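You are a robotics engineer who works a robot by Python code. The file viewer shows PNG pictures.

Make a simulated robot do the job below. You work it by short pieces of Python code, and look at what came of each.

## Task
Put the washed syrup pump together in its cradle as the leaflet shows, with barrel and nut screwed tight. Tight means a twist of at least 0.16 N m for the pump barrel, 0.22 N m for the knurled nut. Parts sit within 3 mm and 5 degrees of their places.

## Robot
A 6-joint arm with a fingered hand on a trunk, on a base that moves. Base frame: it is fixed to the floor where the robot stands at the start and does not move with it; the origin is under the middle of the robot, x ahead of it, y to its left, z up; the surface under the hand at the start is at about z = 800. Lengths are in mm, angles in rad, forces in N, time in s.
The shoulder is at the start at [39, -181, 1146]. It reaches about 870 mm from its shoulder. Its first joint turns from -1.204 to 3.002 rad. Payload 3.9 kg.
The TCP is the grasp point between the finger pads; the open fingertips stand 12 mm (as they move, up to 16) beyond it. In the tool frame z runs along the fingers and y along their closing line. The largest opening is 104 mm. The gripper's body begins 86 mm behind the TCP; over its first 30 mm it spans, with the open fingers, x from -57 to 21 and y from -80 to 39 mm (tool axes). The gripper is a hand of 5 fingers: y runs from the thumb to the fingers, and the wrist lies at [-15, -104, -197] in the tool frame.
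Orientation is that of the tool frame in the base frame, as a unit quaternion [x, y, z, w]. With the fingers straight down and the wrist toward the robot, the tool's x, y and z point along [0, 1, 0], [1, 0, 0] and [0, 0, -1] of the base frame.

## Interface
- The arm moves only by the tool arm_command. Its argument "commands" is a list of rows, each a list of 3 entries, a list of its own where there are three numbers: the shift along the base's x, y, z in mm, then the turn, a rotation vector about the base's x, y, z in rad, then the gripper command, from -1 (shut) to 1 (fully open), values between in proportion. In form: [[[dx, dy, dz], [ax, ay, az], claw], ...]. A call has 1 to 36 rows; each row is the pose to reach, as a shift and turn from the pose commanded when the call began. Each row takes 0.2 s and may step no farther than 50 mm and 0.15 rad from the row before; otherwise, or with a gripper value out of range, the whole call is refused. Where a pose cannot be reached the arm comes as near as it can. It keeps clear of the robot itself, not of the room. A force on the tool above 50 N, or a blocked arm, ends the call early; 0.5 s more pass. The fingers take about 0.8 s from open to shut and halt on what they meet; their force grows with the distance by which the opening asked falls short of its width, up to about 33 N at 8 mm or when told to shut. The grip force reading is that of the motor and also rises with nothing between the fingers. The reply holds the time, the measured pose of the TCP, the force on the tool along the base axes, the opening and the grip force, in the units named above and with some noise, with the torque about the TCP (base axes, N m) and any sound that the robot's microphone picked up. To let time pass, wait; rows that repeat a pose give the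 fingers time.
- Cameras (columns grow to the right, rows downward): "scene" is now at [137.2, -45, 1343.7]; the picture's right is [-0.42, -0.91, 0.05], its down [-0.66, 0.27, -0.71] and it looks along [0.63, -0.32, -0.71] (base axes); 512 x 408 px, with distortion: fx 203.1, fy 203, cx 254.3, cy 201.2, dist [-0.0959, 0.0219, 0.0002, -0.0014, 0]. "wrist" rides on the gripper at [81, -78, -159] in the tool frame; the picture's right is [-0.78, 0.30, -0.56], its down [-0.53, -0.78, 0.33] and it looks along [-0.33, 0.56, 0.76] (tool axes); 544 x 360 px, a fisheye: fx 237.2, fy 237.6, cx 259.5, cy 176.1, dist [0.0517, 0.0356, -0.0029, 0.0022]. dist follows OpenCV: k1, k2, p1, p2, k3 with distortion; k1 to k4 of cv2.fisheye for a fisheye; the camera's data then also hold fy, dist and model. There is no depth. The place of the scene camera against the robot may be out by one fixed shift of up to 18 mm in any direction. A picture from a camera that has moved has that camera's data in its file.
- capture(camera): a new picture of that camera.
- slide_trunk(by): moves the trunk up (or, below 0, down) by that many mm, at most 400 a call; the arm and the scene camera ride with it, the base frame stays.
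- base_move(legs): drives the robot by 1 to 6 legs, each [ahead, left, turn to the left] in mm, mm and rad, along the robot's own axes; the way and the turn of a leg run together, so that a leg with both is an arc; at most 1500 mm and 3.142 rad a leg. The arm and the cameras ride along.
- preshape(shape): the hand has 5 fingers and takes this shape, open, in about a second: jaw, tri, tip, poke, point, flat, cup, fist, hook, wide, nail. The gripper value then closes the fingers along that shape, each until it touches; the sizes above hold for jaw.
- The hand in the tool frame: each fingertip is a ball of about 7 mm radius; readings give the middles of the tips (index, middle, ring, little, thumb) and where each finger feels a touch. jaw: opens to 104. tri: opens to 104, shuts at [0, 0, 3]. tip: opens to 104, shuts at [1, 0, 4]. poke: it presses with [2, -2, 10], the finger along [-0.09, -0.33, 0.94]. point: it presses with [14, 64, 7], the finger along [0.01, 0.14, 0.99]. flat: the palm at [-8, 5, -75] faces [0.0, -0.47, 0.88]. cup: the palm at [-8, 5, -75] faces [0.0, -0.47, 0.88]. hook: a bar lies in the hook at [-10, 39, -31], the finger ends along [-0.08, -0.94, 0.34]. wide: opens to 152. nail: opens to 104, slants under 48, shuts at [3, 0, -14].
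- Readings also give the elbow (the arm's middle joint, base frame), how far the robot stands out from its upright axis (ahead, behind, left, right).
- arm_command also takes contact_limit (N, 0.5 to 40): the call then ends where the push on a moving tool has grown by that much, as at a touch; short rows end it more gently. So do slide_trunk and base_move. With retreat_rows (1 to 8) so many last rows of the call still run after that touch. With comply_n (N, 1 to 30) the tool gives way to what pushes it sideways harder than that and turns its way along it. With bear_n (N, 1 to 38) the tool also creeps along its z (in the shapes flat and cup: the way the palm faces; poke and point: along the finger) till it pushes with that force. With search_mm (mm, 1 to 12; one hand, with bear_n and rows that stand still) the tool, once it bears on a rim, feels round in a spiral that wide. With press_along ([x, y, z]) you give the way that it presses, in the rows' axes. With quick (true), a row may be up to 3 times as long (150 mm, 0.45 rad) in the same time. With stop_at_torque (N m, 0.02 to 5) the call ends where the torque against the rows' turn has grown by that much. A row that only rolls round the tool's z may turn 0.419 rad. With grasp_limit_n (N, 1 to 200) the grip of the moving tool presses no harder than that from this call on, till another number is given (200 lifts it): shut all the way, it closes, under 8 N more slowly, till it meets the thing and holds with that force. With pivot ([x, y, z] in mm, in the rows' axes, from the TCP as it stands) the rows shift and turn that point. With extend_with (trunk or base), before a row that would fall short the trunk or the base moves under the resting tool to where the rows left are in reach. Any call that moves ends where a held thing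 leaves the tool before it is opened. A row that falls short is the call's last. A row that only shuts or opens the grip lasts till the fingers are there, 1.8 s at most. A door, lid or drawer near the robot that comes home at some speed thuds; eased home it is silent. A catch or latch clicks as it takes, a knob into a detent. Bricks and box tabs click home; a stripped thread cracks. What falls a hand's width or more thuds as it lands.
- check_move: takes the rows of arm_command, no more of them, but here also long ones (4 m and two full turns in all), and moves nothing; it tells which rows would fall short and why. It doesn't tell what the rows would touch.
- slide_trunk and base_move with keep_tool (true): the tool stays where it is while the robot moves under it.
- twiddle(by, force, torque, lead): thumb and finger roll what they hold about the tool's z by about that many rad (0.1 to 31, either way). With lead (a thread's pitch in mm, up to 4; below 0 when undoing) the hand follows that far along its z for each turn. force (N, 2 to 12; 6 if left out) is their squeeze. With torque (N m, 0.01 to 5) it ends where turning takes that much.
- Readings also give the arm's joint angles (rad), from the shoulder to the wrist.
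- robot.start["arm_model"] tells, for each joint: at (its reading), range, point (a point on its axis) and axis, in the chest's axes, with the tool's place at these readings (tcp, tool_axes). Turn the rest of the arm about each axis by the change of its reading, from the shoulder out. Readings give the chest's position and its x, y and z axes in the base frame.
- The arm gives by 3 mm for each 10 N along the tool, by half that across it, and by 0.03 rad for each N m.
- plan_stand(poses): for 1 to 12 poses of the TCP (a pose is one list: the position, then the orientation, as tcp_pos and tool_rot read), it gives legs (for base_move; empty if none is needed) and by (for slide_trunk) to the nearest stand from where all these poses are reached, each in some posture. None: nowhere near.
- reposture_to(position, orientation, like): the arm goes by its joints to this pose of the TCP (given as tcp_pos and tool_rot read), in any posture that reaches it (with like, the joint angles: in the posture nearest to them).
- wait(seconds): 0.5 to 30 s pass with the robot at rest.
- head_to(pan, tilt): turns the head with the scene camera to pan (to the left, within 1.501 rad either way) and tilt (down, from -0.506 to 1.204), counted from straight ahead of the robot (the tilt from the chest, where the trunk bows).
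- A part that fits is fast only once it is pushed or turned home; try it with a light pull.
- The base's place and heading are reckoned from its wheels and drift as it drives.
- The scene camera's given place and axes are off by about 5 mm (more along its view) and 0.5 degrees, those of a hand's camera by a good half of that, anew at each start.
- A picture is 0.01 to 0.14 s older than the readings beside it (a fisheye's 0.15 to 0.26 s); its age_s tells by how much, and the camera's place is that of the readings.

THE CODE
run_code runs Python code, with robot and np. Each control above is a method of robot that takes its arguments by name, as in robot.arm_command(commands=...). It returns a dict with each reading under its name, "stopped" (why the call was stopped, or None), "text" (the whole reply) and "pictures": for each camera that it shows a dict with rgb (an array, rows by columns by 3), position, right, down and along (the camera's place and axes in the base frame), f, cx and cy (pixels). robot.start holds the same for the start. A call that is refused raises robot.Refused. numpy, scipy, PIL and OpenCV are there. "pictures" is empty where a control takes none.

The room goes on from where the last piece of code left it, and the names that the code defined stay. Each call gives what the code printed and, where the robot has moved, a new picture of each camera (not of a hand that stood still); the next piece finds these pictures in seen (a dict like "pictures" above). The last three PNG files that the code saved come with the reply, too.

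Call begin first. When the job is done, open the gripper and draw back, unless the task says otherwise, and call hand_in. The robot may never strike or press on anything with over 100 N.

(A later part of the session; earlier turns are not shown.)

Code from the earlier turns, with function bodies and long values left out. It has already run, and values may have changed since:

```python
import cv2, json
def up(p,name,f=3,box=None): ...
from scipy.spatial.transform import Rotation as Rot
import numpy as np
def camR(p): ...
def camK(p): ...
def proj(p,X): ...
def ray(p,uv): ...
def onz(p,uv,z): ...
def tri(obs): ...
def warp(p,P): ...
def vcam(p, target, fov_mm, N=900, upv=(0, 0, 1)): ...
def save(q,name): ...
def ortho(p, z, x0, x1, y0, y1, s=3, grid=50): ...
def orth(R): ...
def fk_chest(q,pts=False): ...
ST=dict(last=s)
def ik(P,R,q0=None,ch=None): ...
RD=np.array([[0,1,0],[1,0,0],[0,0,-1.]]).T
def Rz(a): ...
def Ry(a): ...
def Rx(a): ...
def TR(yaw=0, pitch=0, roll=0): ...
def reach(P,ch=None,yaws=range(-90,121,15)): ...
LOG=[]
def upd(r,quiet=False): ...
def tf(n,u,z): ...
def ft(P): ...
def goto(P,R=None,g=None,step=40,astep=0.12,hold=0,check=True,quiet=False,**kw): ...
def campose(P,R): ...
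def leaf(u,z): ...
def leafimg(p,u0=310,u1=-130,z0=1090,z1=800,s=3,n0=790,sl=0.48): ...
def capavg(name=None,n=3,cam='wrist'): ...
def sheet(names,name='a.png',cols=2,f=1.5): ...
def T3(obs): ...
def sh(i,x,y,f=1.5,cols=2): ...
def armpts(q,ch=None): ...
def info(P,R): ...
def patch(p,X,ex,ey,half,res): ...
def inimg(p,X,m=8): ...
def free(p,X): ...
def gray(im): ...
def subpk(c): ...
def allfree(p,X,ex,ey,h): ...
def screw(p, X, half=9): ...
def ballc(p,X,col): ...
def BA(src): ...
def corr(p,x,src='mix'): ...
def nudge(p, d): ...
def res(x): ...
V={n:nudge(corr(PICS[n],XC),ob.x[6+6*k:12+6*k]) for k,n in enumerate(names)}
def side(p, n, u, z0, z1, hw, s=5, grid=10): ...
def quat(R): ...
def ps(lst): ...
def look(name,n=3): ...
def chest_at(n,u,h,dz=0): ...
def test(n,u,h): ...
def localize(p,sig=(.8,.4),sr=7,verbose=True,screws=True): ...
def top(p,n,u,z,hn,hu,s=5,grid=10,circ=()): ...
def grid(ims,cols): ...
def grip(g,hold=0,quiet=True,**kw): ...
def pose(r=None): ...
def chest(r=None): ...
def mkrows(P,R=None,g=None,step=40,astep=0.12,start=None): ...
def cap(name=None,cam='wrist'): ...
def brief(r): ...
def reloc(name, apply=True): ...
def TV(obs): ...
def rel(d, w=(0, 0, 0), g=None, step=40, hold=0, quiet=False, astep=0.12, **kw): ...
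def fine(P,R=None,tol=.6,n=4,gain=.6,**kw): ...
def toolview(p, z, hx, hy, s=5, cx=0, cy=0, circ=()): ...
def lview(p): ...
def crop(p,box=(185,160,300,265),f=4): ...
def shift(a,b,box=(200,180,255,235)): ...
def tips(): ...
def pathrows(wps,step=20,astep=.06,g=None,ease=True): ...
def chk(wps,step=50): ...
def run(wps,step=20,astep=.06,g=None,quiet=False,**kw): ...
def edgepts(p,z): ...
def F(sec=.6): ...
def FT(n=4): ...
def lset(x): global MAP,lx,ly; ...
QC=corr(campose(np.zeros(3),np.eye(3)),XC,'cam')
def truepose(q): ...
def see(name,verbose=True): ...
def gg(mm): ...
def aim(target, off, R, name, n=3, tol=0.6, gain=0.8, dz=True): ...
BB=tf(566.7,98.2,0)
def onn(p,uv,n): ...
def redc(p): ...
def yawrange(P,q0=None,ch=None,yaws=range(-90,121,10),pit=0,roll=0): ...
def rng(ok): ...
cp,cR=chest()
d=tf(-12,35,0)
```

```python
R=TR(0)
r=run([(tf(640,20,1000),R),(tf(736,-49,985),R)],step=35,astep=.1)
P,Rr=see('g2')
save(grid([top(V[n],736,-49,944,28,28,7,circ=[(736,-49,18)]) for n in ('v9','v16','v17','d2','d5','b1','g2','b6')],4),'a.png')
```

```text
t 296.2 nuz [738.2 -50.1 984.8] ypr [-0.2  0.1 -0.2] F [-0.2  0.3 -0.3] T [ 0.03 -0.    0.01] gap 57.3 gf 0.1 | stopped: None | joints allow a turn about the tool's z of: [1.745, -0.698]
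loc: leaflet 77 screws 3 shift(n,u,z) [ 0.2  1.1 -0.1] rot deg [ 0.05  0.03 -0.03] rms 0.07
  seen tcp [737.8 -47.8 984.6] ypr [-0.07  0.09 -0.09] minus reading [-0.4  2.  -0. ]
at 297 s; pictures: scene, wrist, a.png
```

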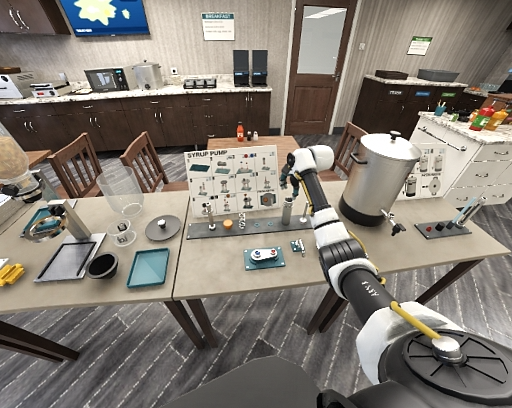

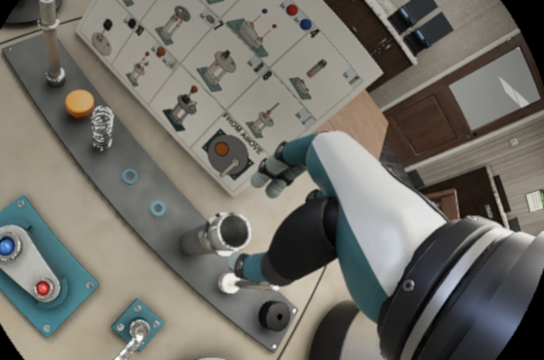

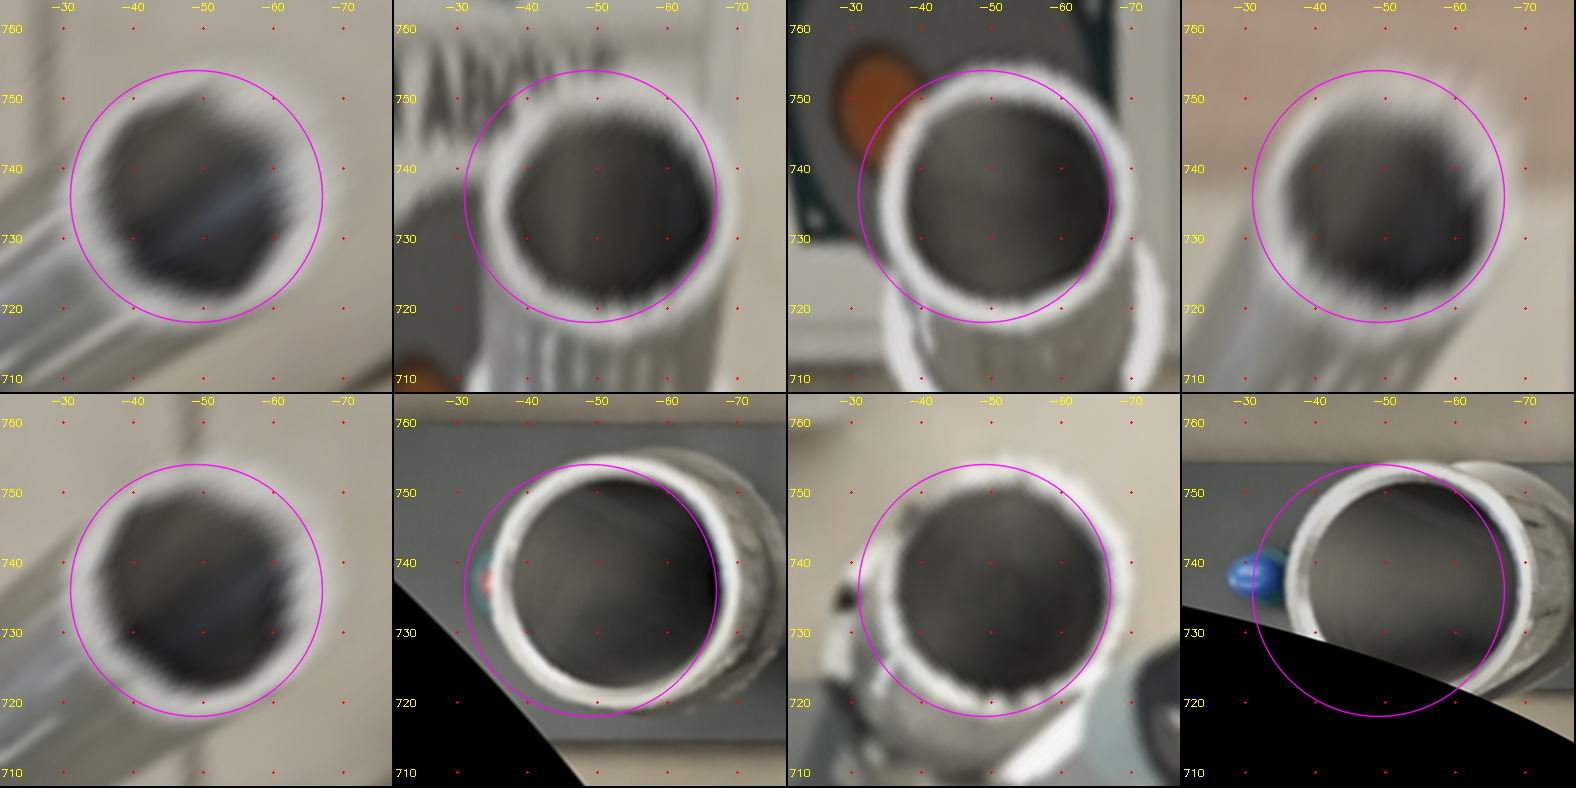

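```python
BAR=tf(736.7,-52,0); offc=np.array([0,-0.7,0.])
r=goto(BAR+[0,0,958]-R@offc,R,step=10,hold=1)
P,Rr=aim(BAR+[0,0,957],offc,R,'g3')
r=rel((0,0,-23),step=5,contact_limit=2.5)
P,Rr=aim(BAR+[0,0,934],offc,R,'g4',n=2)
r=grip(gg(40),hold=1,quiet=False,grasp_limit_n=5)
r=grip(-1,hold=2,quiet=False,grasp_limit_n=5)
r=grip(-1,hold=2,quiet=False,grasp_limit_n=16)
P,Rr=see('g5'); tips()
save(grid([toolview(V[n],-9,35,35,8,circ=[(0,0,18)]) for n in ('g4','g5')],2),'a.png')
```

```text
t 298.3 nuz [733.5 -50.1 958.1] ypr [-0.2  0.1 -0.2] F [-0.2  0.3  0.3] T [-0.01  0.03 -0.01] gap 57.3 gf 0.1 | stopped: None | joints allow a turn about the tool's z of: [1.745, -0.698]
  aim err [ 2.6 -2.1 -0.9] rot [0.07 0.12 0.07] seen-reading [1.3 0.4 0. ]
  aim err [ 0.8 -0.2 -0.8] rot [ 0.02 -0.01  0.04] seen-reading [0.4 0.3 1.2]
  aim err [ 0.3 -0.7  0.2] rot [-0.03 -0.32 -0.21] seen-reading [ 2.   1.  -0.4]
t 302.4 nuz [736.1 -51.6 933.8] ypr [ 0.2 -0.2  0.1] F [-0.4  0.7 -0.8] T [-0.01  0.01  0.03] gap 57.3 gf 0.2 | stopped: None | joints allow a turn about the tool's z of: [1.745, -0.698]
  aim err [-0.1 -0.5  0.5] rot [-0.02 -0.3  -0.2 ] seen-reading [ 1.5  0.1 -0.5]
t 304.0 nuz [736.  -51.4 934. ] ypr [ 0.3 -0.3  0. ] F [0.  0.2 0.1] T [ 0.03 -0.03  0.  ] gap 41.5 gf 0.1 | stopped: None | mean force: [0.01, -0.22, 0.05] ; joints allow a turn about the tool's z of: [1.745, -0.698]
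t 305.3 nuz [735.8 -51.5 933.8] ypr [ 0.2 -0.3  0. ] F [-0.2  0.  -0.2] T [-0.    0.01  0.03] gap 32.4 gf 4.6 | stopped: None | mean force: [-0.12, -0.05, 0.15] ; touch: [[7.4, 17.4, 4.5], [-6.7, 16.7, 3.5], -, -, [-1.1, -18.6, 2.6]] ; joints allow a turn about the tool's z of: [1.745, -0.698]
t 306.4 nuz [735.9 -51.3 934. ] ypr [ 0.2 -0.3  0. ] F [-0.6  0.2  0.4] T [-0.    0.01  0.01] gap 29.2 gf 11.1 | stopped: None | mean force: [-0.09, 0.28, 0.14] ; touch: [[7.4, 15.7, 4.2], [-8.0, 16.5, 4.8], -, -, [-0.8, -18.1, 2.8]] ; joints allow a turn about the tool's z of: [1.745, -0.698]
loc: leaflet 53 screws 2 shift(n,u,z) [ 0.9  0.2 -1. ] rot deg [ 0.03  0.   -0.07] rms 0.07
  seen tcp [737.4 -51.2 933.4] ypr [ 0.18 -0.31  0.1 ] minus reading [ 1.5  0.2 -0.6]
   tips [ 9.4 21.7  3.5] [-9.6 22.3  3.8] [  0.7 -22.7   2.8] gap 29.3 gf 10.9
at 307 s; pictures: scene, wrist, a.png
```

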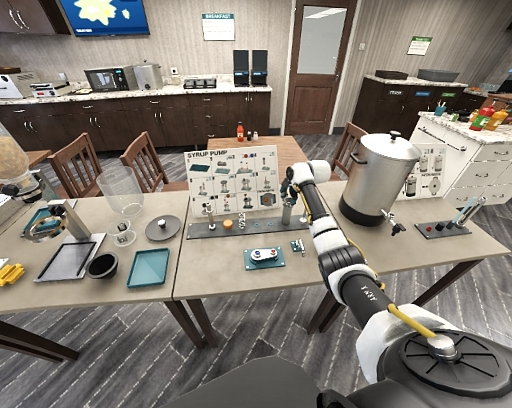

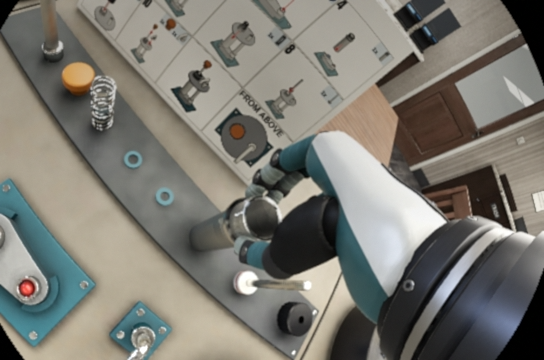

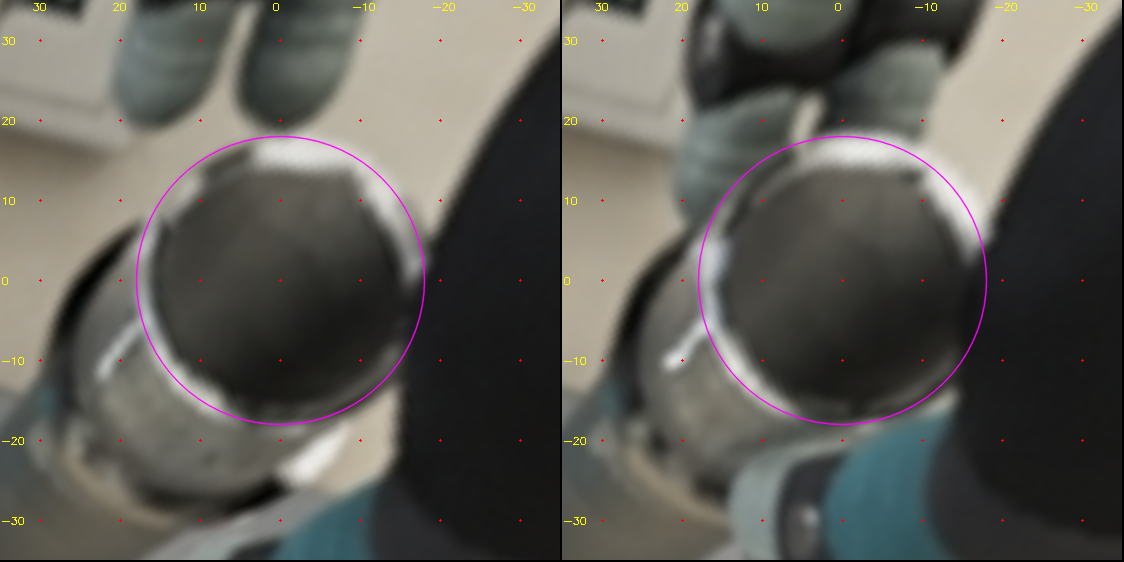

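```python
r=rel((0,0,8),step=3,hold=2); P,Rr=see('g6'); tips(); print(ST['last']['mean force'])
upd(robot.wait(seconds=2)); look('g7')
def tcam(p):
    q=dict(QC); q['rgb']=p['rgb']; return q
def cylview(p,T,B,r,extra=(),fov=150,N=750,aimz=None):
    # overlay a cylinder (top centre T, bottom centre B, radius r), all in p's frame
    T=np.asarray(T,float);B=np.asarray(B,float); ax=(T-B)/np.linalg.norm(T-B)
    q=vcam(p,(T+B)/2 if aimz is None else aimz,fov,N,upv=ax); im=q['rgb'].copy()
    e1=np.cross(ax,[1,0,0.]); e1/=np.linalg.norm(e1); e2=np.cross(ax,e1); th=np.linspace(0,2*np.pi,48,endpoint=False)
    def ring(C,rr):
        for u,v in proj(q,C+rr*(np.cos(th)[:,None]*e1+np.sin(th)[:,None]*e2)): cv2.circle(im,(int(round(u*16)),int(round(v*16))),16,(255,0,255),-1,cv2.LINE_AA,4)
    ring(T,r); ring(B,r)
    for h,rr in extra: ring(B+ax*h,rr)
    v=p['position']-B; v-=ax*(v@ax); D=np.linalg.norm(v); v/=D; w=np.cross(ax,v); c=r/D
    for sg in (-1,1):
        o=r*(c*v+sg*np.sqrt(1-c*c)*w)
        for u,vv in proj(q,B+o+np.linspace(0,1,25)[:,None]*(T-B)): cv2.circle(im,(int(round(u*16)),int(round(vv*16))),16,(255,0,255),-1,cv2.LINE_AA,4)
    return im
save(grid([cylview(tcam(V[n]),(-.3,-.3,-9.3),(-.3,-.3,125.7),18,fov=130,N=650,aimz=(0,0,40)) for n in ('g4','g5','g6','g7')],2),'a.png')
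```

```text
t 308.0 nuz [737.7 -52.8 942. ] ypr [ 0.3 -0.3  0. ] F [ 0.2 -0.4 -3.3] T [-0.02 -0.01 -0.01] gap 29.0 gf 15.5 | stopped: None | mean force: [0.35, -0.36, -2.86] ; touch: [[7.5, 15.3, 3.9], [-7.0, 17.6, 3.8], -, -, [-1.5, -17.7, 2.9]] ; joints allow a turn about the tool's z of: [1.745, -0.698]
loc: leaflet 55 screws 2 shift(n,u,z) [ 0.3  0.9 -0.3] rot deg [ 0.07  0.05 -0.09] rms 0.07
  seen tcp [737.7 -51.6 941.6] ypr [ 0.22 -0.29  0.13] minus reading [ 0.3  0.9 -0.3]
   tips [ 7.3 21.5  3.9] [-9.6 22.3  3.8] [  0.7 -22.7   2.8] gap 29.0 gf 16.2
[-0.06, -0.3, -3.12]
t 310.5 nuz [737.5 -52.5 941.9] ypr [ 0.3 -0.3  0. ] F [ 0.4  0.2 -1.9] T [ 0.03 -0.01  0.  ] gap 29.0 gf 15.8 | stopped: None | mean force: [0.06, 0.05, -2.78] ; touch: [[7.8, 16.6, 4.8], [-6.7, 16.9, 3.9], -, -, [-1.4, -18.5, 2.5]]
at 311 s; pictures: scene, wrist, a.png
```

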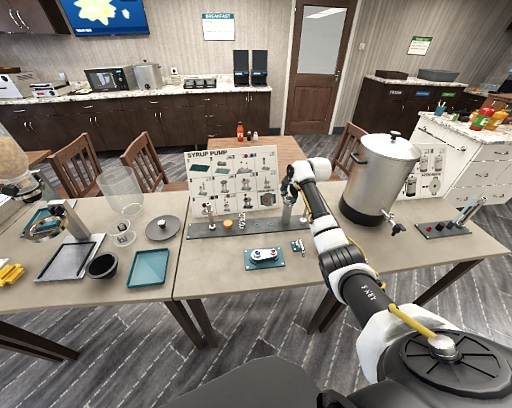

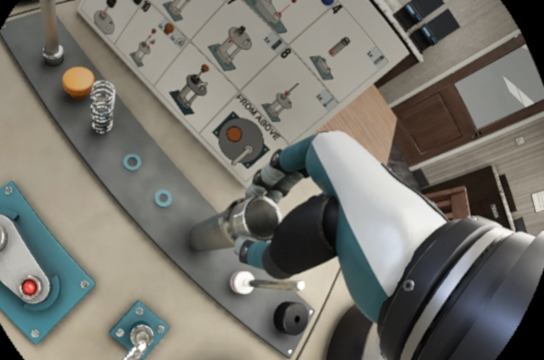

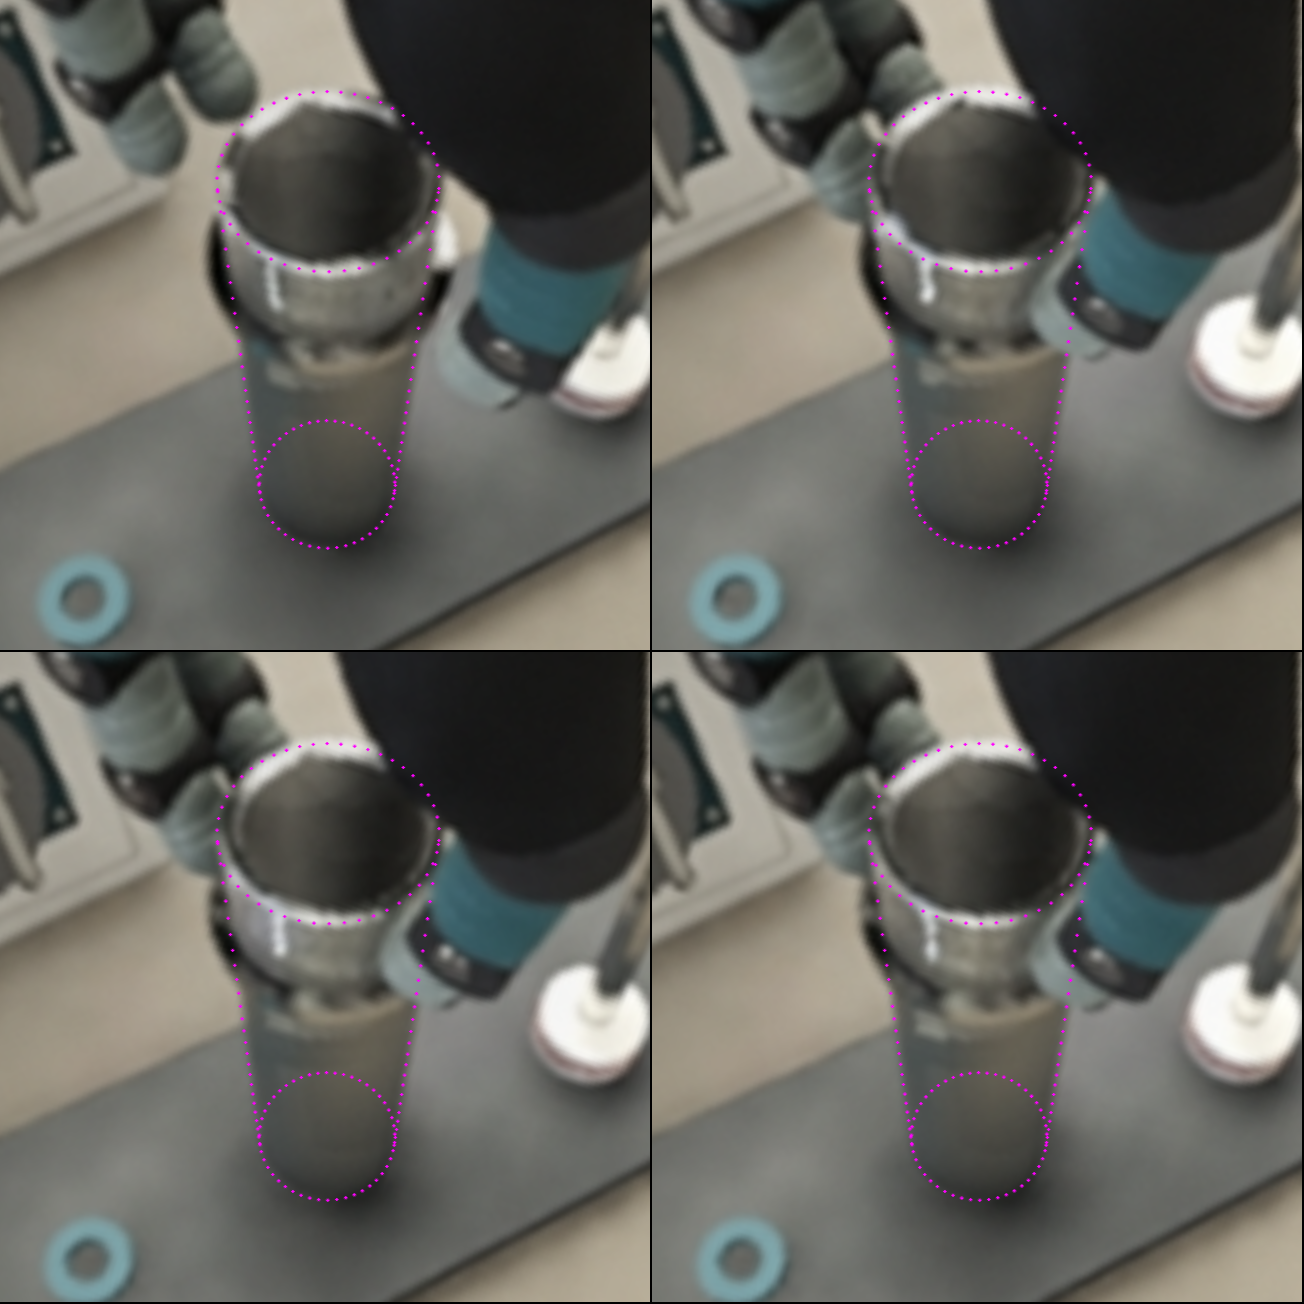

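```python
r=rel((0,0,50),step=8,contact_limit=3)
if not r['stopped']:
    R=TR(40)
    r=run([(tf(680,10,992),TR(10)),(tf(625,100,990),R)],step=14,astep=.06)
    P,Rr=see('g8'); tips()
    save(cylview(tcam(V['g8']),(-.3,-.3,-9.3),(-.3,-.3,125.7),18,fov=130,N=1000,aimz=(0,0,40)),'a.png')
```

```text
t 313.5 nuz [737.  -51.4 991.7] ypr [ 0.3 -0.3  0. ] F [ 0.   0.2 -4. ] T [-0.02  0.04  0.  ] gap 28.9 gf 16.5 | stopped: None | touch: [[7.3, 15.5, 4.3], [-6.9, 17.0, 4.2], -, -, [-1.0, -17.4, 3.5]] ; joints allow a turn about the tool's z of: [1.745, -0.698]
t 317.2 nuz [624.9 100.3 989.2] ypr [39.6  0.   0.3] F [-0.6  0.1 -2.9] T [0.02 0.02 0.  ] gap 28.9 gf 15.7 | stopped: None | touch: [[7.4, 16.0, 4.7], [-6.6, 17.2, 3.7], -, -, [-1.5, -17.9, 2.4]] ; joints allow a turn about the tool's z of: [2.269, -0.698]
loc: leaflet 45 screws 4 shift(n,u,z) [1.1 0.5 0. ] rot deg [-0.04 -0.   -0.01] rms 0.1
  seen tcp [625.9 100.6 990.1] ypr [39.62  0.07  0.22] minus reading [1.1 0.5 0.9]
   tips [ 7.3 21.5  3.9] [-9.  22.2  2.3] [  0.7 -22.7   2.8] gap 28.9 gf 16.2
at 318 s; pictures: scene, wrist, a.png
```

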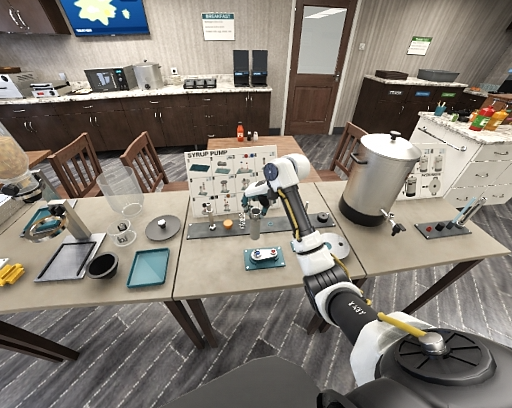

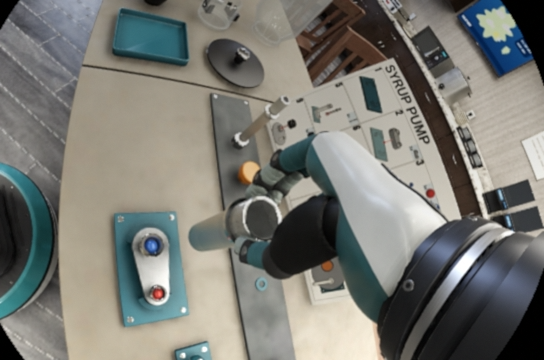

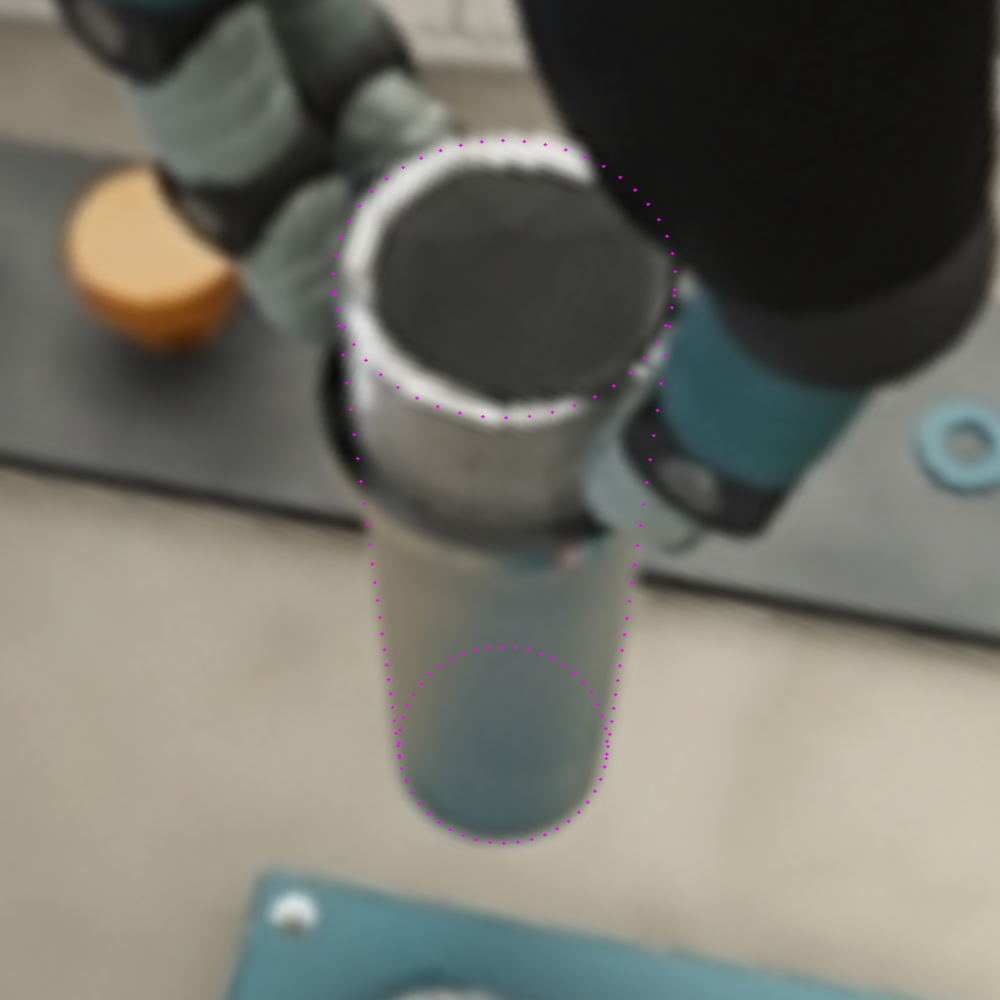

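```python
R=TR(60); offB=np.array([-.1,-.1,125.7])
r=run([(BB+[0,0,858]-R@offB,R)],step=10,astep=.06)
P,Rr=aim(BB+[0,0,851],offB,R,'g9',n=4,tol=.5)
a=cylview(tcam(V['g9']),(-.3,-.3,-9.3),offB,18,fov=110,N=700,aimz=(0,0,70))
r=rel((0,0,-16),step=1.2,contact_limit=3)
print(FT(2)); P,Rr=see('g10'); print('foot',ft(P+Rr@offB))
save(grid([a,cylview(tcam(V['g10']),(-.3,-.3,-9.3),offB,18,fov=110,N=700,aimz=(0,0,70))],2),'a.png')
```

```text
t 319.8 nuz [566.3  96.5 983.3] ypr [60.5  0.2  0.3] F [-0.6  0.1 -2.7] T [ 0.    0.   -0.01] gap 28.9 gf 15.5 | stopped: None | touch: [[7.6, 15.6, 3.7], [-6.9, 17.4, 3.6], -, -, [-1.9, -18.1, 2.7]] ; joints allow a turn about the tool's z of: [1.92, -0.349]
  aim err [-0.2 -1.  -6.7] rot [-0.32 -0.17 -0.48] seen-reading [1.  2.  0.3]
  aim err [-0.7  0.1 -2.3] rot [0.23 0.13 0.07] seen-reading [ 1.5  0.5 -0. ]
  aim err [ 0.  -0.3 -0.5] rot [0.26 0.13 0.08] seen-reading [ 2.8 -0.1 -0.7]
t 325.9 nuz [565.3  98.7 960.1] ypr [59.9 -0.2 -0.2] F [ 0.4  1.7 -4.4] T [0.   0.03 0.01] gap 29.0 gf 16.3 | stopped: None | touch: [[6.8, 15.7, 4.7], [-7.0, 16.6, 4.4], -, -, [-1.4, -18.2, 3.0]] ; joints allow a turn about the tool's z of: [1.745, -0.349]
(array([-0.23,  0.78, -4.54]), array([-0.023,  0.024,  0.015]))
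loc: leaflet 17 screws 3 shift(n,u,z) [0.8 0.6 0. ] rot deg [ 0.01 -0.   -0.03] rms 0.09
  seen tcp [566.   99.  960.3] ypr [59.92 -0.22 -0.16] minus reading [0.6 0.3 0.2]
foot [566.358  98.359 834.623]
at 327 s; pictures: scene, wrist, a.png
```

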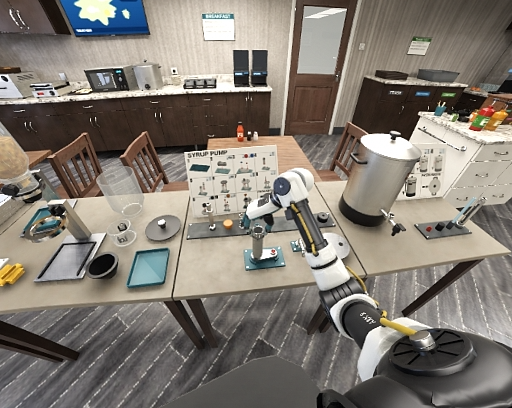

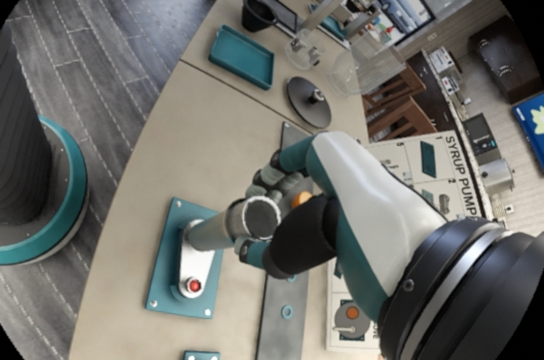

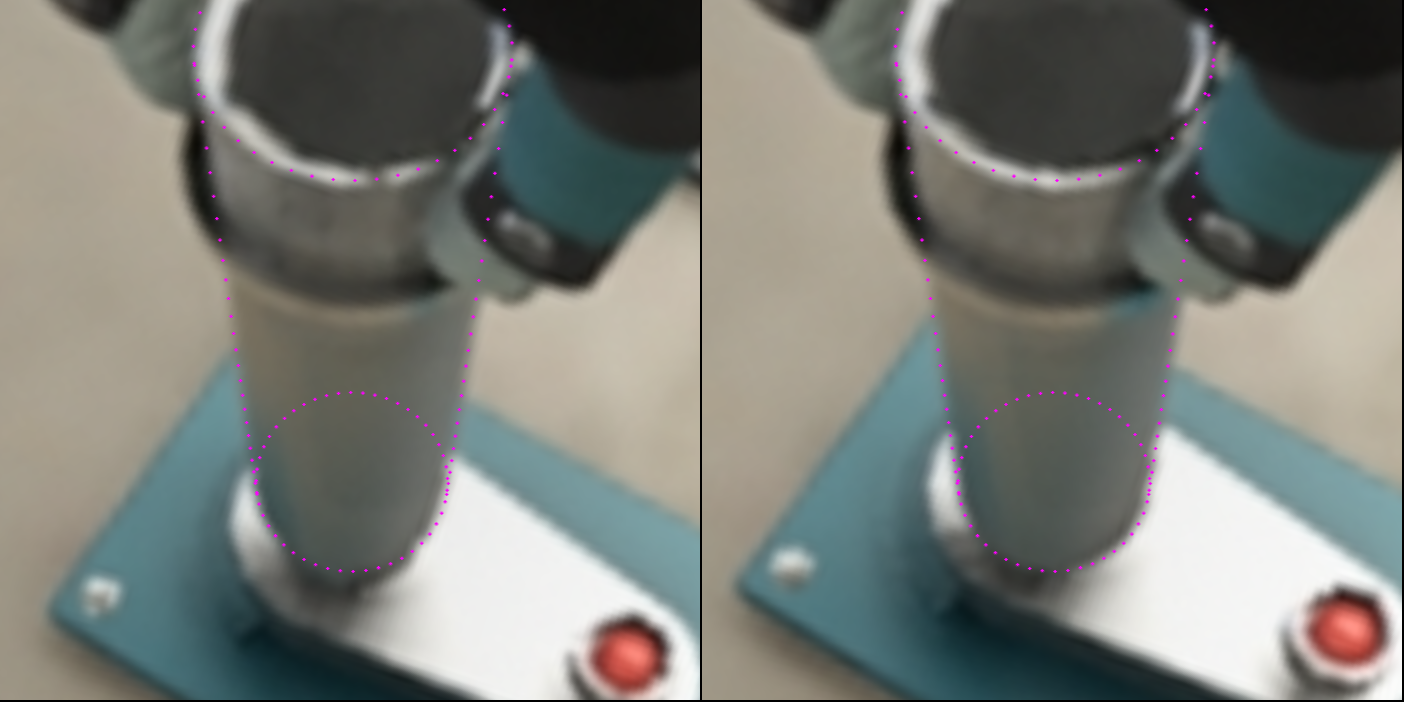

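```python
r=rel((0,0,-6),step=1,contact_limit=5)
print(FT(2)); P,Rr=see('g11'); print('foot',ft(P+Rr@offB)); print(LOG[-4]['text'][-300:])
```

```text
t 329.0 nuz [565.4  98.5 959.7] ypr [59.9 -0.2 -0.2] F [-0.5  0.8 -1.9] T [-0.03  0.01 -0.02] gap 29.0 gf 15.9 | stopped: stopped in row 5: the force on the tool changed by as much as was asked; the commanded pose now lies on the row's line, as far along as the tool got | touch: [[6.4, 16.3, 4.1], [-6.5, 16.7, 3.2], -, -, [-1.1, -18.3, 3.2]] ; joints allow a turn about the tool's z of: [1.745, -0.349] ; stopped in row 5: the force on the tool changed by as much as was asked; the commanded pose now lies on the row's line, as far along as the tool got
(array([-0.67,  1.93, -1.52]), array([-0.009,  0.044,  0.005]))
loc: leaflet 17 screws 3 shift(n,u,z) [ 0.7  0.7 -0.1] rot deg [ 0.02 -0.02 -0.04] rms 0.09
  seen tcp [566.1  98.7 959.8] ypr [59.92 -0.2  -0.18] minus reading [0.7 0.4 0.1]
foot [566.463  98.042 834.144]
osition: [57.0, 171.2, 1274.5]
chest axes: [[0.9998, 0.0025, -0.019], [-0.0024, 1.0, 0.0026], [0.019, -0.0025, 0.9998]]
head pan, tilt: [-0.433, 0.682]
stopped in row 5: the force on the tool changed by as much as was asked; the commanded pose now lies on the row's line, as far along as the tool got
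at 330 s; pictures: scene, wrist
```

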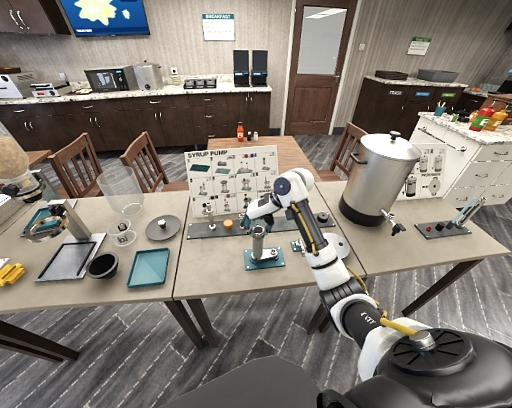

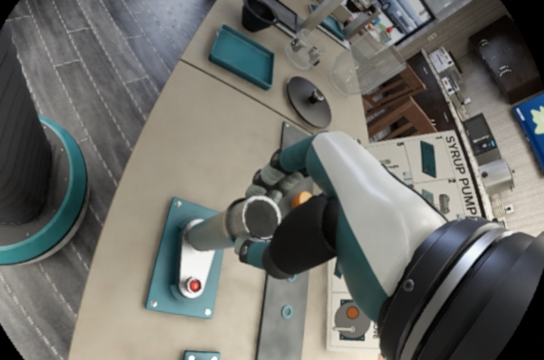

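```python
def yawnow(): 
    return Rot.from_matrix(pose()[1]@RD.T).as_euler('ZYX',degrees=True)[0]
def turn(deg,dz=0,lim=.12,astep=.1,piv=None,**kw):
    if piv is not None: kw['pivot']=(ST['oR'].T@pose()[1]@np.asarray(piv,float)).tolist()
    r=rel((0,0,dz),(0,0,deg),astep=astep,stop_at_torque=lim,quiet=True,**kw)
    f,t=FT(2); P,_=pose()
    extra=[l for l in r['text'].split('\n') if any(k in l for k in ('sound','click','crack','heard','stopped in','short'))]
    print(f'yaw {yawnow():.1f}',ft(P).round(1),'F',f,'T',t,'Tend',r['torque'][2],'gap',r['finger_gap'],'|',r['stopped'],extra[:2] if not r['stopped'] else '')
    return r
for k in range(4):
    r=turn(-22,dz=-.35,piv=(-.2,-.2,0))
    if r['stopped']: break
P,Rr=see('g12'); tips()
```

```text
yaw 38.0 [565.6  98.3 959.8] F [ 0.51  2.04 -0.78] T [-0.016  0.016  0.04 ] Tend 0.06 gap 28.1 | None []
yaw 15.9 [566.   99.6 960.8] F [0.43 2.47 1.41] T [0.002 0.011 0.   ] Tend 0.01 gap 28.6 | None []
yaw -6.2 [565.5  99.3 960.6] F [0.84 3.37 1.86] T [0.027 0.03  0.03 ] Tend 0.01 gap 28.6 | None []
yaw -28.1 [565.5  99.4 960.6] F [1.2  2.04 2.07] T [-0.007 -0.044  0.035] Tend 0.03 gap 28.6 | None []
loc: leaflet 56 screws 3 shift(n,u,z) [ 0.1 -0.4 -0.7] rot deg [0.01 0.09 0.  ] rms 0.07
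  seen tcp [566.2  98.3 960.1] ypr [-28.02  -0.21  -0.25] minus reading [ 0.7 -1.2 -0.5]
   tips [ 7.9 21.6  3.5] [-8.2 21.9  3.1] [ -0.1 -23.    2.9] gap 28.6 gf 16.0
at 340 s; pictures: scene, wrist
```

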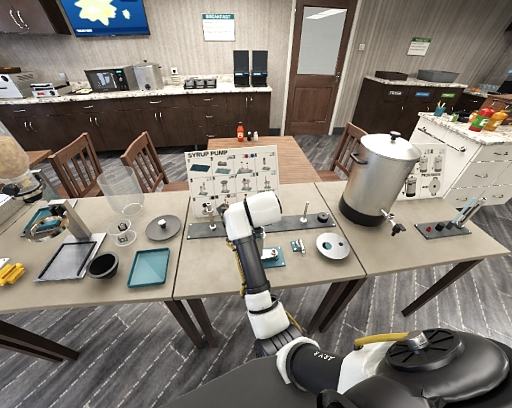

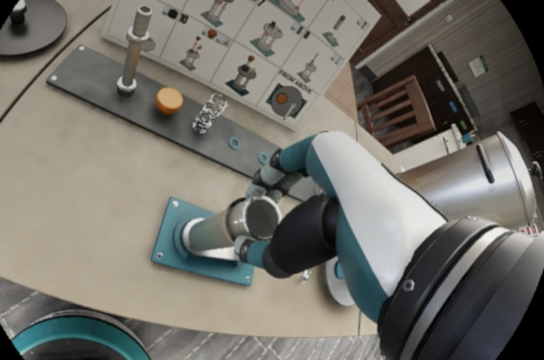

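```python
def regrip(C,z,yaw,open_mm,force,name,off=(0,-.3,0)):
    r=grip(gg(open_mm),hold=0)
    R=TR(yaw); off=np.array(off,float)
    r=run([(C+[0,0,z]-R@off,R)],step=10,astep=.14,quiet=True,contact_limit=6)
    if r is None or r['stopped']: print('swing stopped',r and r['stopped']); return None
    P,Rr=aim(C+[0,0,z],off,R,name,n=3,tol=.7)
    r=grip(-1,hold=2,grasp_limit_n=6)
    r=grip(-1,hold=3,grasp_limit_n=force); brief(r)
    return r
r=regrip(BB,959.5,70,50,16,'g13')
save(grid([top(V['g13'],566.7,98.2,z,28,28,8,circ=[(566.7,98.2,18)]) for z in (969.3,967)],2),'a.png')
if r:
  for k in range(4):
    r=turn(-25,dz=-.5,piv=(-.2,-.2,0))
    if r['stopped']: break
```

```text
aim err [-1.5  0.4  2. ] rot [-0.44 -0.43  0.06] seen-reading [ 0.1  0.7 -0.5]
  aim err [0.2 0.1 0.8] rot [ 0.08 -0.03  0.08] seen-reading [ 0.4  0.9 -0.7]
t 349.9 nuz [566.   97.6 959.2] ypr [69.9 -0.   0. ] F [-0.8  0.3  0.3] T [0.04 0.01 0.02] gap 27.3 gf 15.6 | stopped: None | mean force: [-0.38, 0.23, 0.0] ; touch: [[4.9, 15.9, 4.3], [-6.6, 17.3, 4.0], -, -, [-0.3, -18.2, 2.8]] ; joints allow a turn about the tool's z of: [1.92, -0.175]
yaw 45.1 [565.8  97.  959.4] F [0.2  0.39 0.21] T [ 0.02  -0.015  0.06 ] Tend 0.06 gap 27.2 | None []
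yaw 20.1 [565.8  97.4 959. ] F [1.41 1.38 2.11] T [ 0.058 -0.05   0.01 ] Tend 0.07 gap 27.1 | None []
yaw -4.9 [567.3  97.3 959.1] F [0.78 3.85 2.26] T [ 0.001 -0.036  0.03 ] Tend 0.01 gap 26.7 | None []
yaw -30.1 [567.5  97.7 958.9] F [0.93 3.03 3.79] T [0.043 0.014 0.03 ] Tend 0.05 gap 26.3 | None []
at 359 s; pictures: scene, wrist, a.png
```

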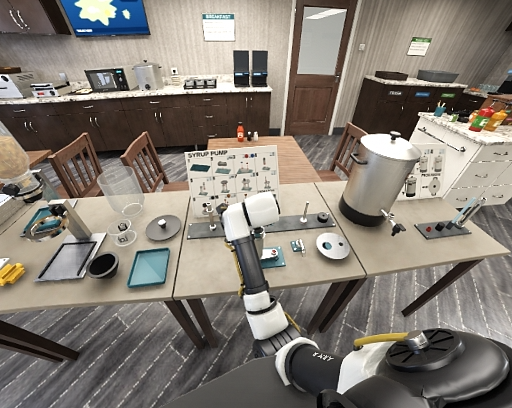

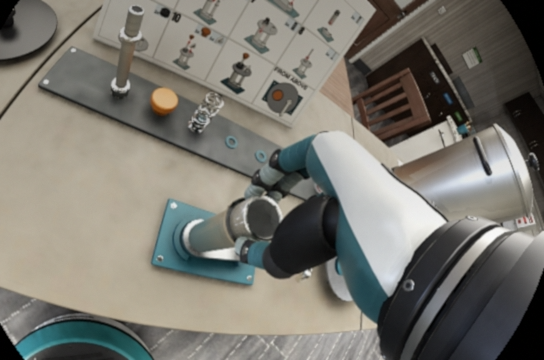

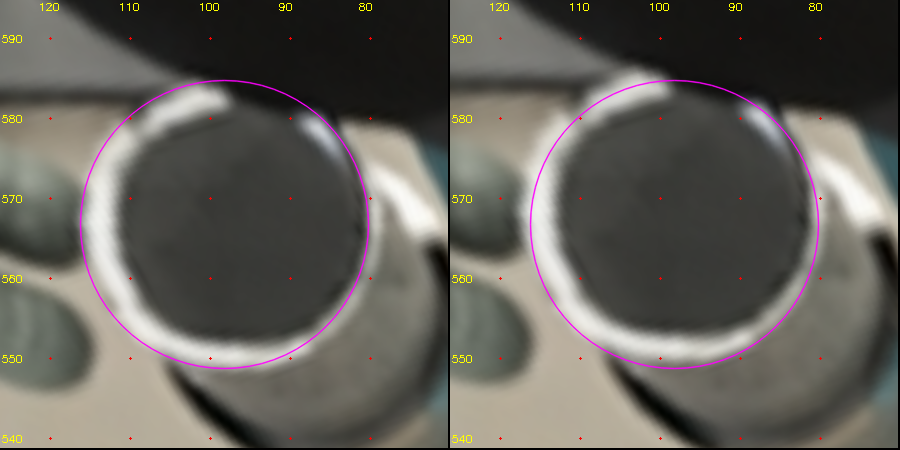

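```python
def ringz(name,C,r,zs,s=7): return [top(V[name],*ft(C)[:2],z,r+8,r+8,s,circ=[(*ft(C)[:2],r)]) for z in zs]
ims=[]
for st in (14,15):
    r=regrip(BB,958.5,70,50,16,f'g{st}')
    ims+=ringz(f'g{st}',BB,18,(969,968,967,966))
    if not r: break
    for k in range(4):
        r=turn(-25,dz=-.4,piv=(-.2,-.2,0))
        if r['stopped']: break
    if r['stopped']: break
save(grid(ims,4),'a.png')
```

```text
aim err [ 0.  -0.2  1.9] rot [ 0.15 -0.07  0.07] seen-reading [ 0.9  2.1 -0.2]
  aim err [0.7 0.5 0.3] rot [ 0.15 -0.15  0.1 ] seen-reading [ 0.9  1.2 -0.6]
  aim err [-0.5 -0.5 -0.1] rot [-0.35 -0.09  0.09] seen-reading [ 1.3  1.2 -0.6]
t 371.0 nuz [566.   97.6 959. ] ypr [69.8  0.4 -0.1] F [ 0.7 -0.7 -0.7] T [0.01 0.01 0.01] gap 29.0 gf 15.7 | stopped: None | mean force: [0.14, -0.61, 0.02] ; touch: [[7.4, 16.8, 4.3], [-6.2, 16.4, 3.4], -, -, [-0.2, -18.0, 3.4]] ; joints allow a turn about the tool's z of: [1.92, -0.175]
yaw 45.1 [565.8  97.7 958.7] F [-0.34  1.73  0.02] T [ 0.039 -0.024  0.045] Tend 0.05 gap 28.8 | None []
yaw 20.1 [566.1  97.5 958.8] F [1.41 2.25 1.14] T [ 0.053 -0.036  0.025] Tend 0.03 gap 28.8 | None []
yaw -5.1 [566.8  97.8 958.7] F [ 1.57 -0.18  1.41] T [ 0.015 -0.032  0.03 ] Tend 0.05 gap 29.2 | None []
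yaw -29.8 [566.2  99.4 959.2] F [1.14 1.23 0.03] T [ 0.012 -0.038  0.015] Tend 0.04 gap 29.2 | None []
  aim err [-1.9 -0.3  2.4] rot [-0.24 -0.02  0.15] seen-reading [ 1.5 -0.5 -0.9]
  aim err [-1.   0.2  0.3] rot [-0.25 -0.01  0.15] seen-reading [ 0.9  0.3 -0.2]
  aim err [-0.2  1.   0.3] rot [ 0.19 -0.12 -0.35] seen-reading [ 0.9  1.3 -0.7]
t 391.1 nuz [565.9  96.5 958.6] ypr [70.3 -0.1  0.1] F [-0.5  1.9  0.3] T [ 0.03 -0.03 -0.05] gap 27.9 gf 16.4 | stopped: None | mean force: [-0.06, 1.53, -0.01] ; touch: [[7.9, 16.1, 4.2], [-7.4, 16.7, 4.1], -, -, [0.0, -17.0, 3.1]] ; joints allow a turn about the tool's z of: [1.92, -0.175]
yaw 45.3 [566.1  98.2 958.1] F [-0.24  2.35 -0.01] T [ 0.033 -0.005  0.025] Tend 0.04 gap 27.8 | None []
yaw 20.0 [566.3  98.3 958.1] F [0.7  2.74 0.03] T [ 0.017 -0.005  0.04 ] Tend 0.08 gap 28.1 | None []
yaw -5.1 [566.3  97.2 958.7] F [1.12 3.36 2.17] T [ 0.038 -0.02   0.03 ] Tend 0.02 gap 26.2 | None []
yaw -29.8 [566.4  97.3 958.8] F [1.36 4.73 3.69] T [ 0.006 -0.035  0.03 ] Tend 0.04 gap 26.2 | None []
at 401 s; pictures: scene, wrist, a.png
```

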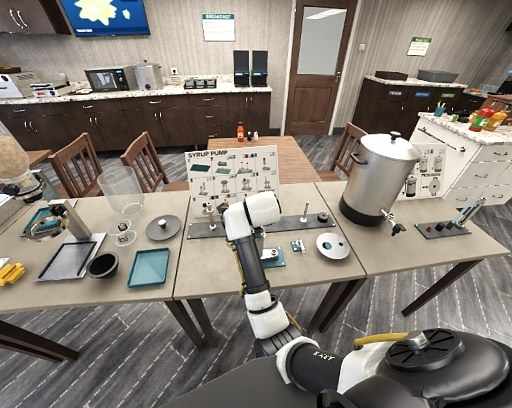

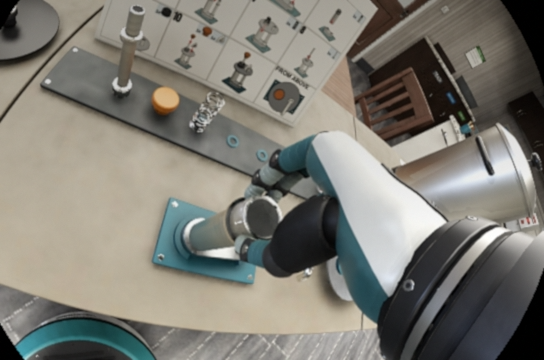

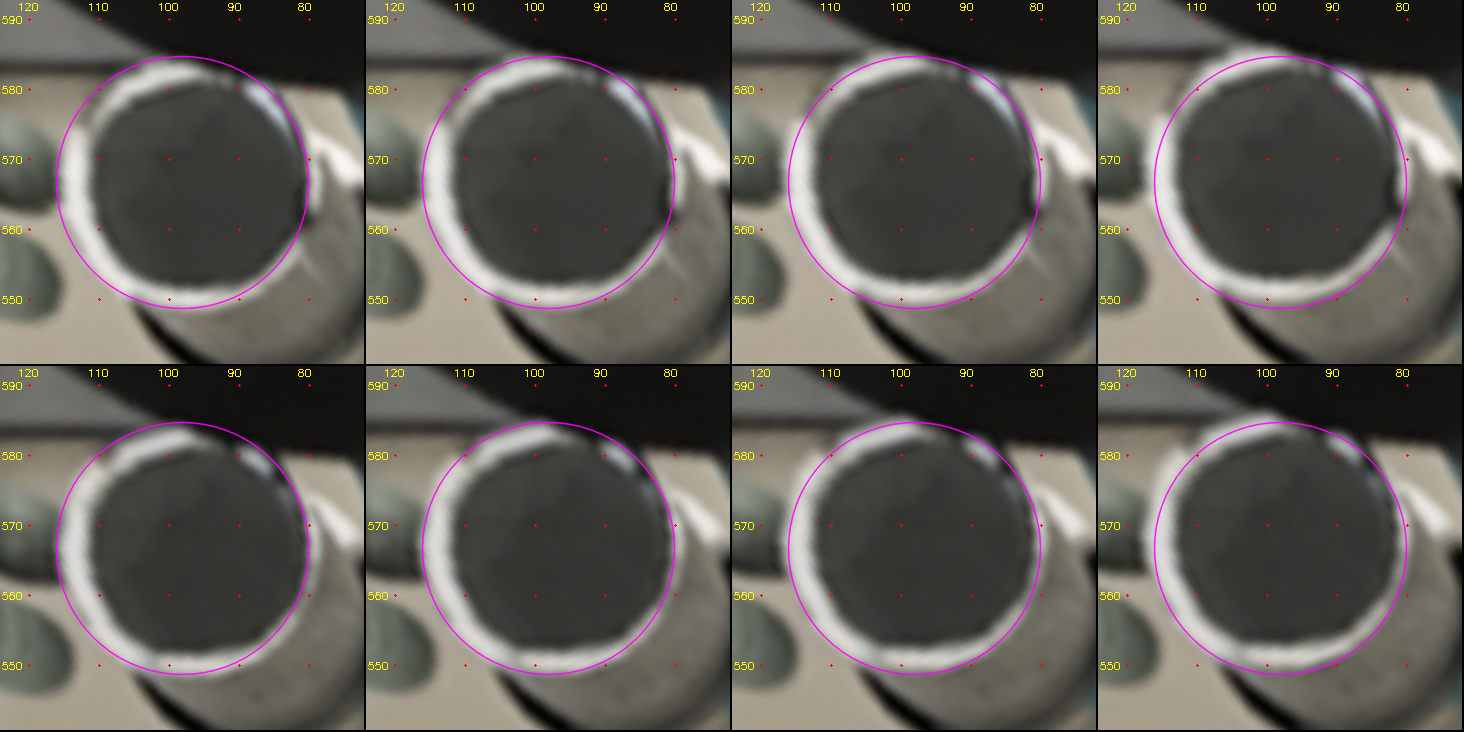

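```python
r=grip(gg(56))
r=rel((0,0,30),step=15)
r=run([(tf(600,20,985),TR(-17)),(tf(625,5,900),TR(-17,25)),(tf(640,5,870),TR(-17,45))],step=25,astep=.1,g=gg(30))
P,Rr=see('h1')
save(np.hstack([side(V['h1'],566.7,98.2,800,900,40,9),side(V['d3'],566.7,98.2,800,900,40,9)]),'a.png')
save(cylview(V['h1'],BB+[0,0,965],BB+[0,0,830],18,extra=[(4,18)],fov=90,N=800,aimz=BB+[0,0,845]),'b.png')
```

```text
t 403.8 nuz [566.4  96.3 987.4] ypr [-29.7  -0.5   0. ] F [-0.1  0.2 -0.3] T [ 0.01 -0.01  0.  ] gap 57.2 gf 0.0 | stopped: None | joints allow a turn about the tool's z of: [1.047, -1.92]
t 408.0 nuz [639.6   6.5 869. ] ypr [-16.9  45.3  -0.2] F [ 0.4  0.5 -0.8] T [ 0.02 -0.    0.  ] gap 29.5 gf 0.1 | stopped: None | joints allow a turn about the tool's z of: [2.618, -0.175]
loc: leaflet 37 screws 0 shift(n,u,z) [0.5 0.1 0.6] rot deg [ 0.08 -0.02  0.  ] rms 0.09
  seen tcp [640.1   6.1 869.1] ypr [-16.88  45.3   -0.1 ] minus reading [ 0.3 -0.3  0.1]
at 409 s; pictures: scene, wrist, a.png, b.png
```

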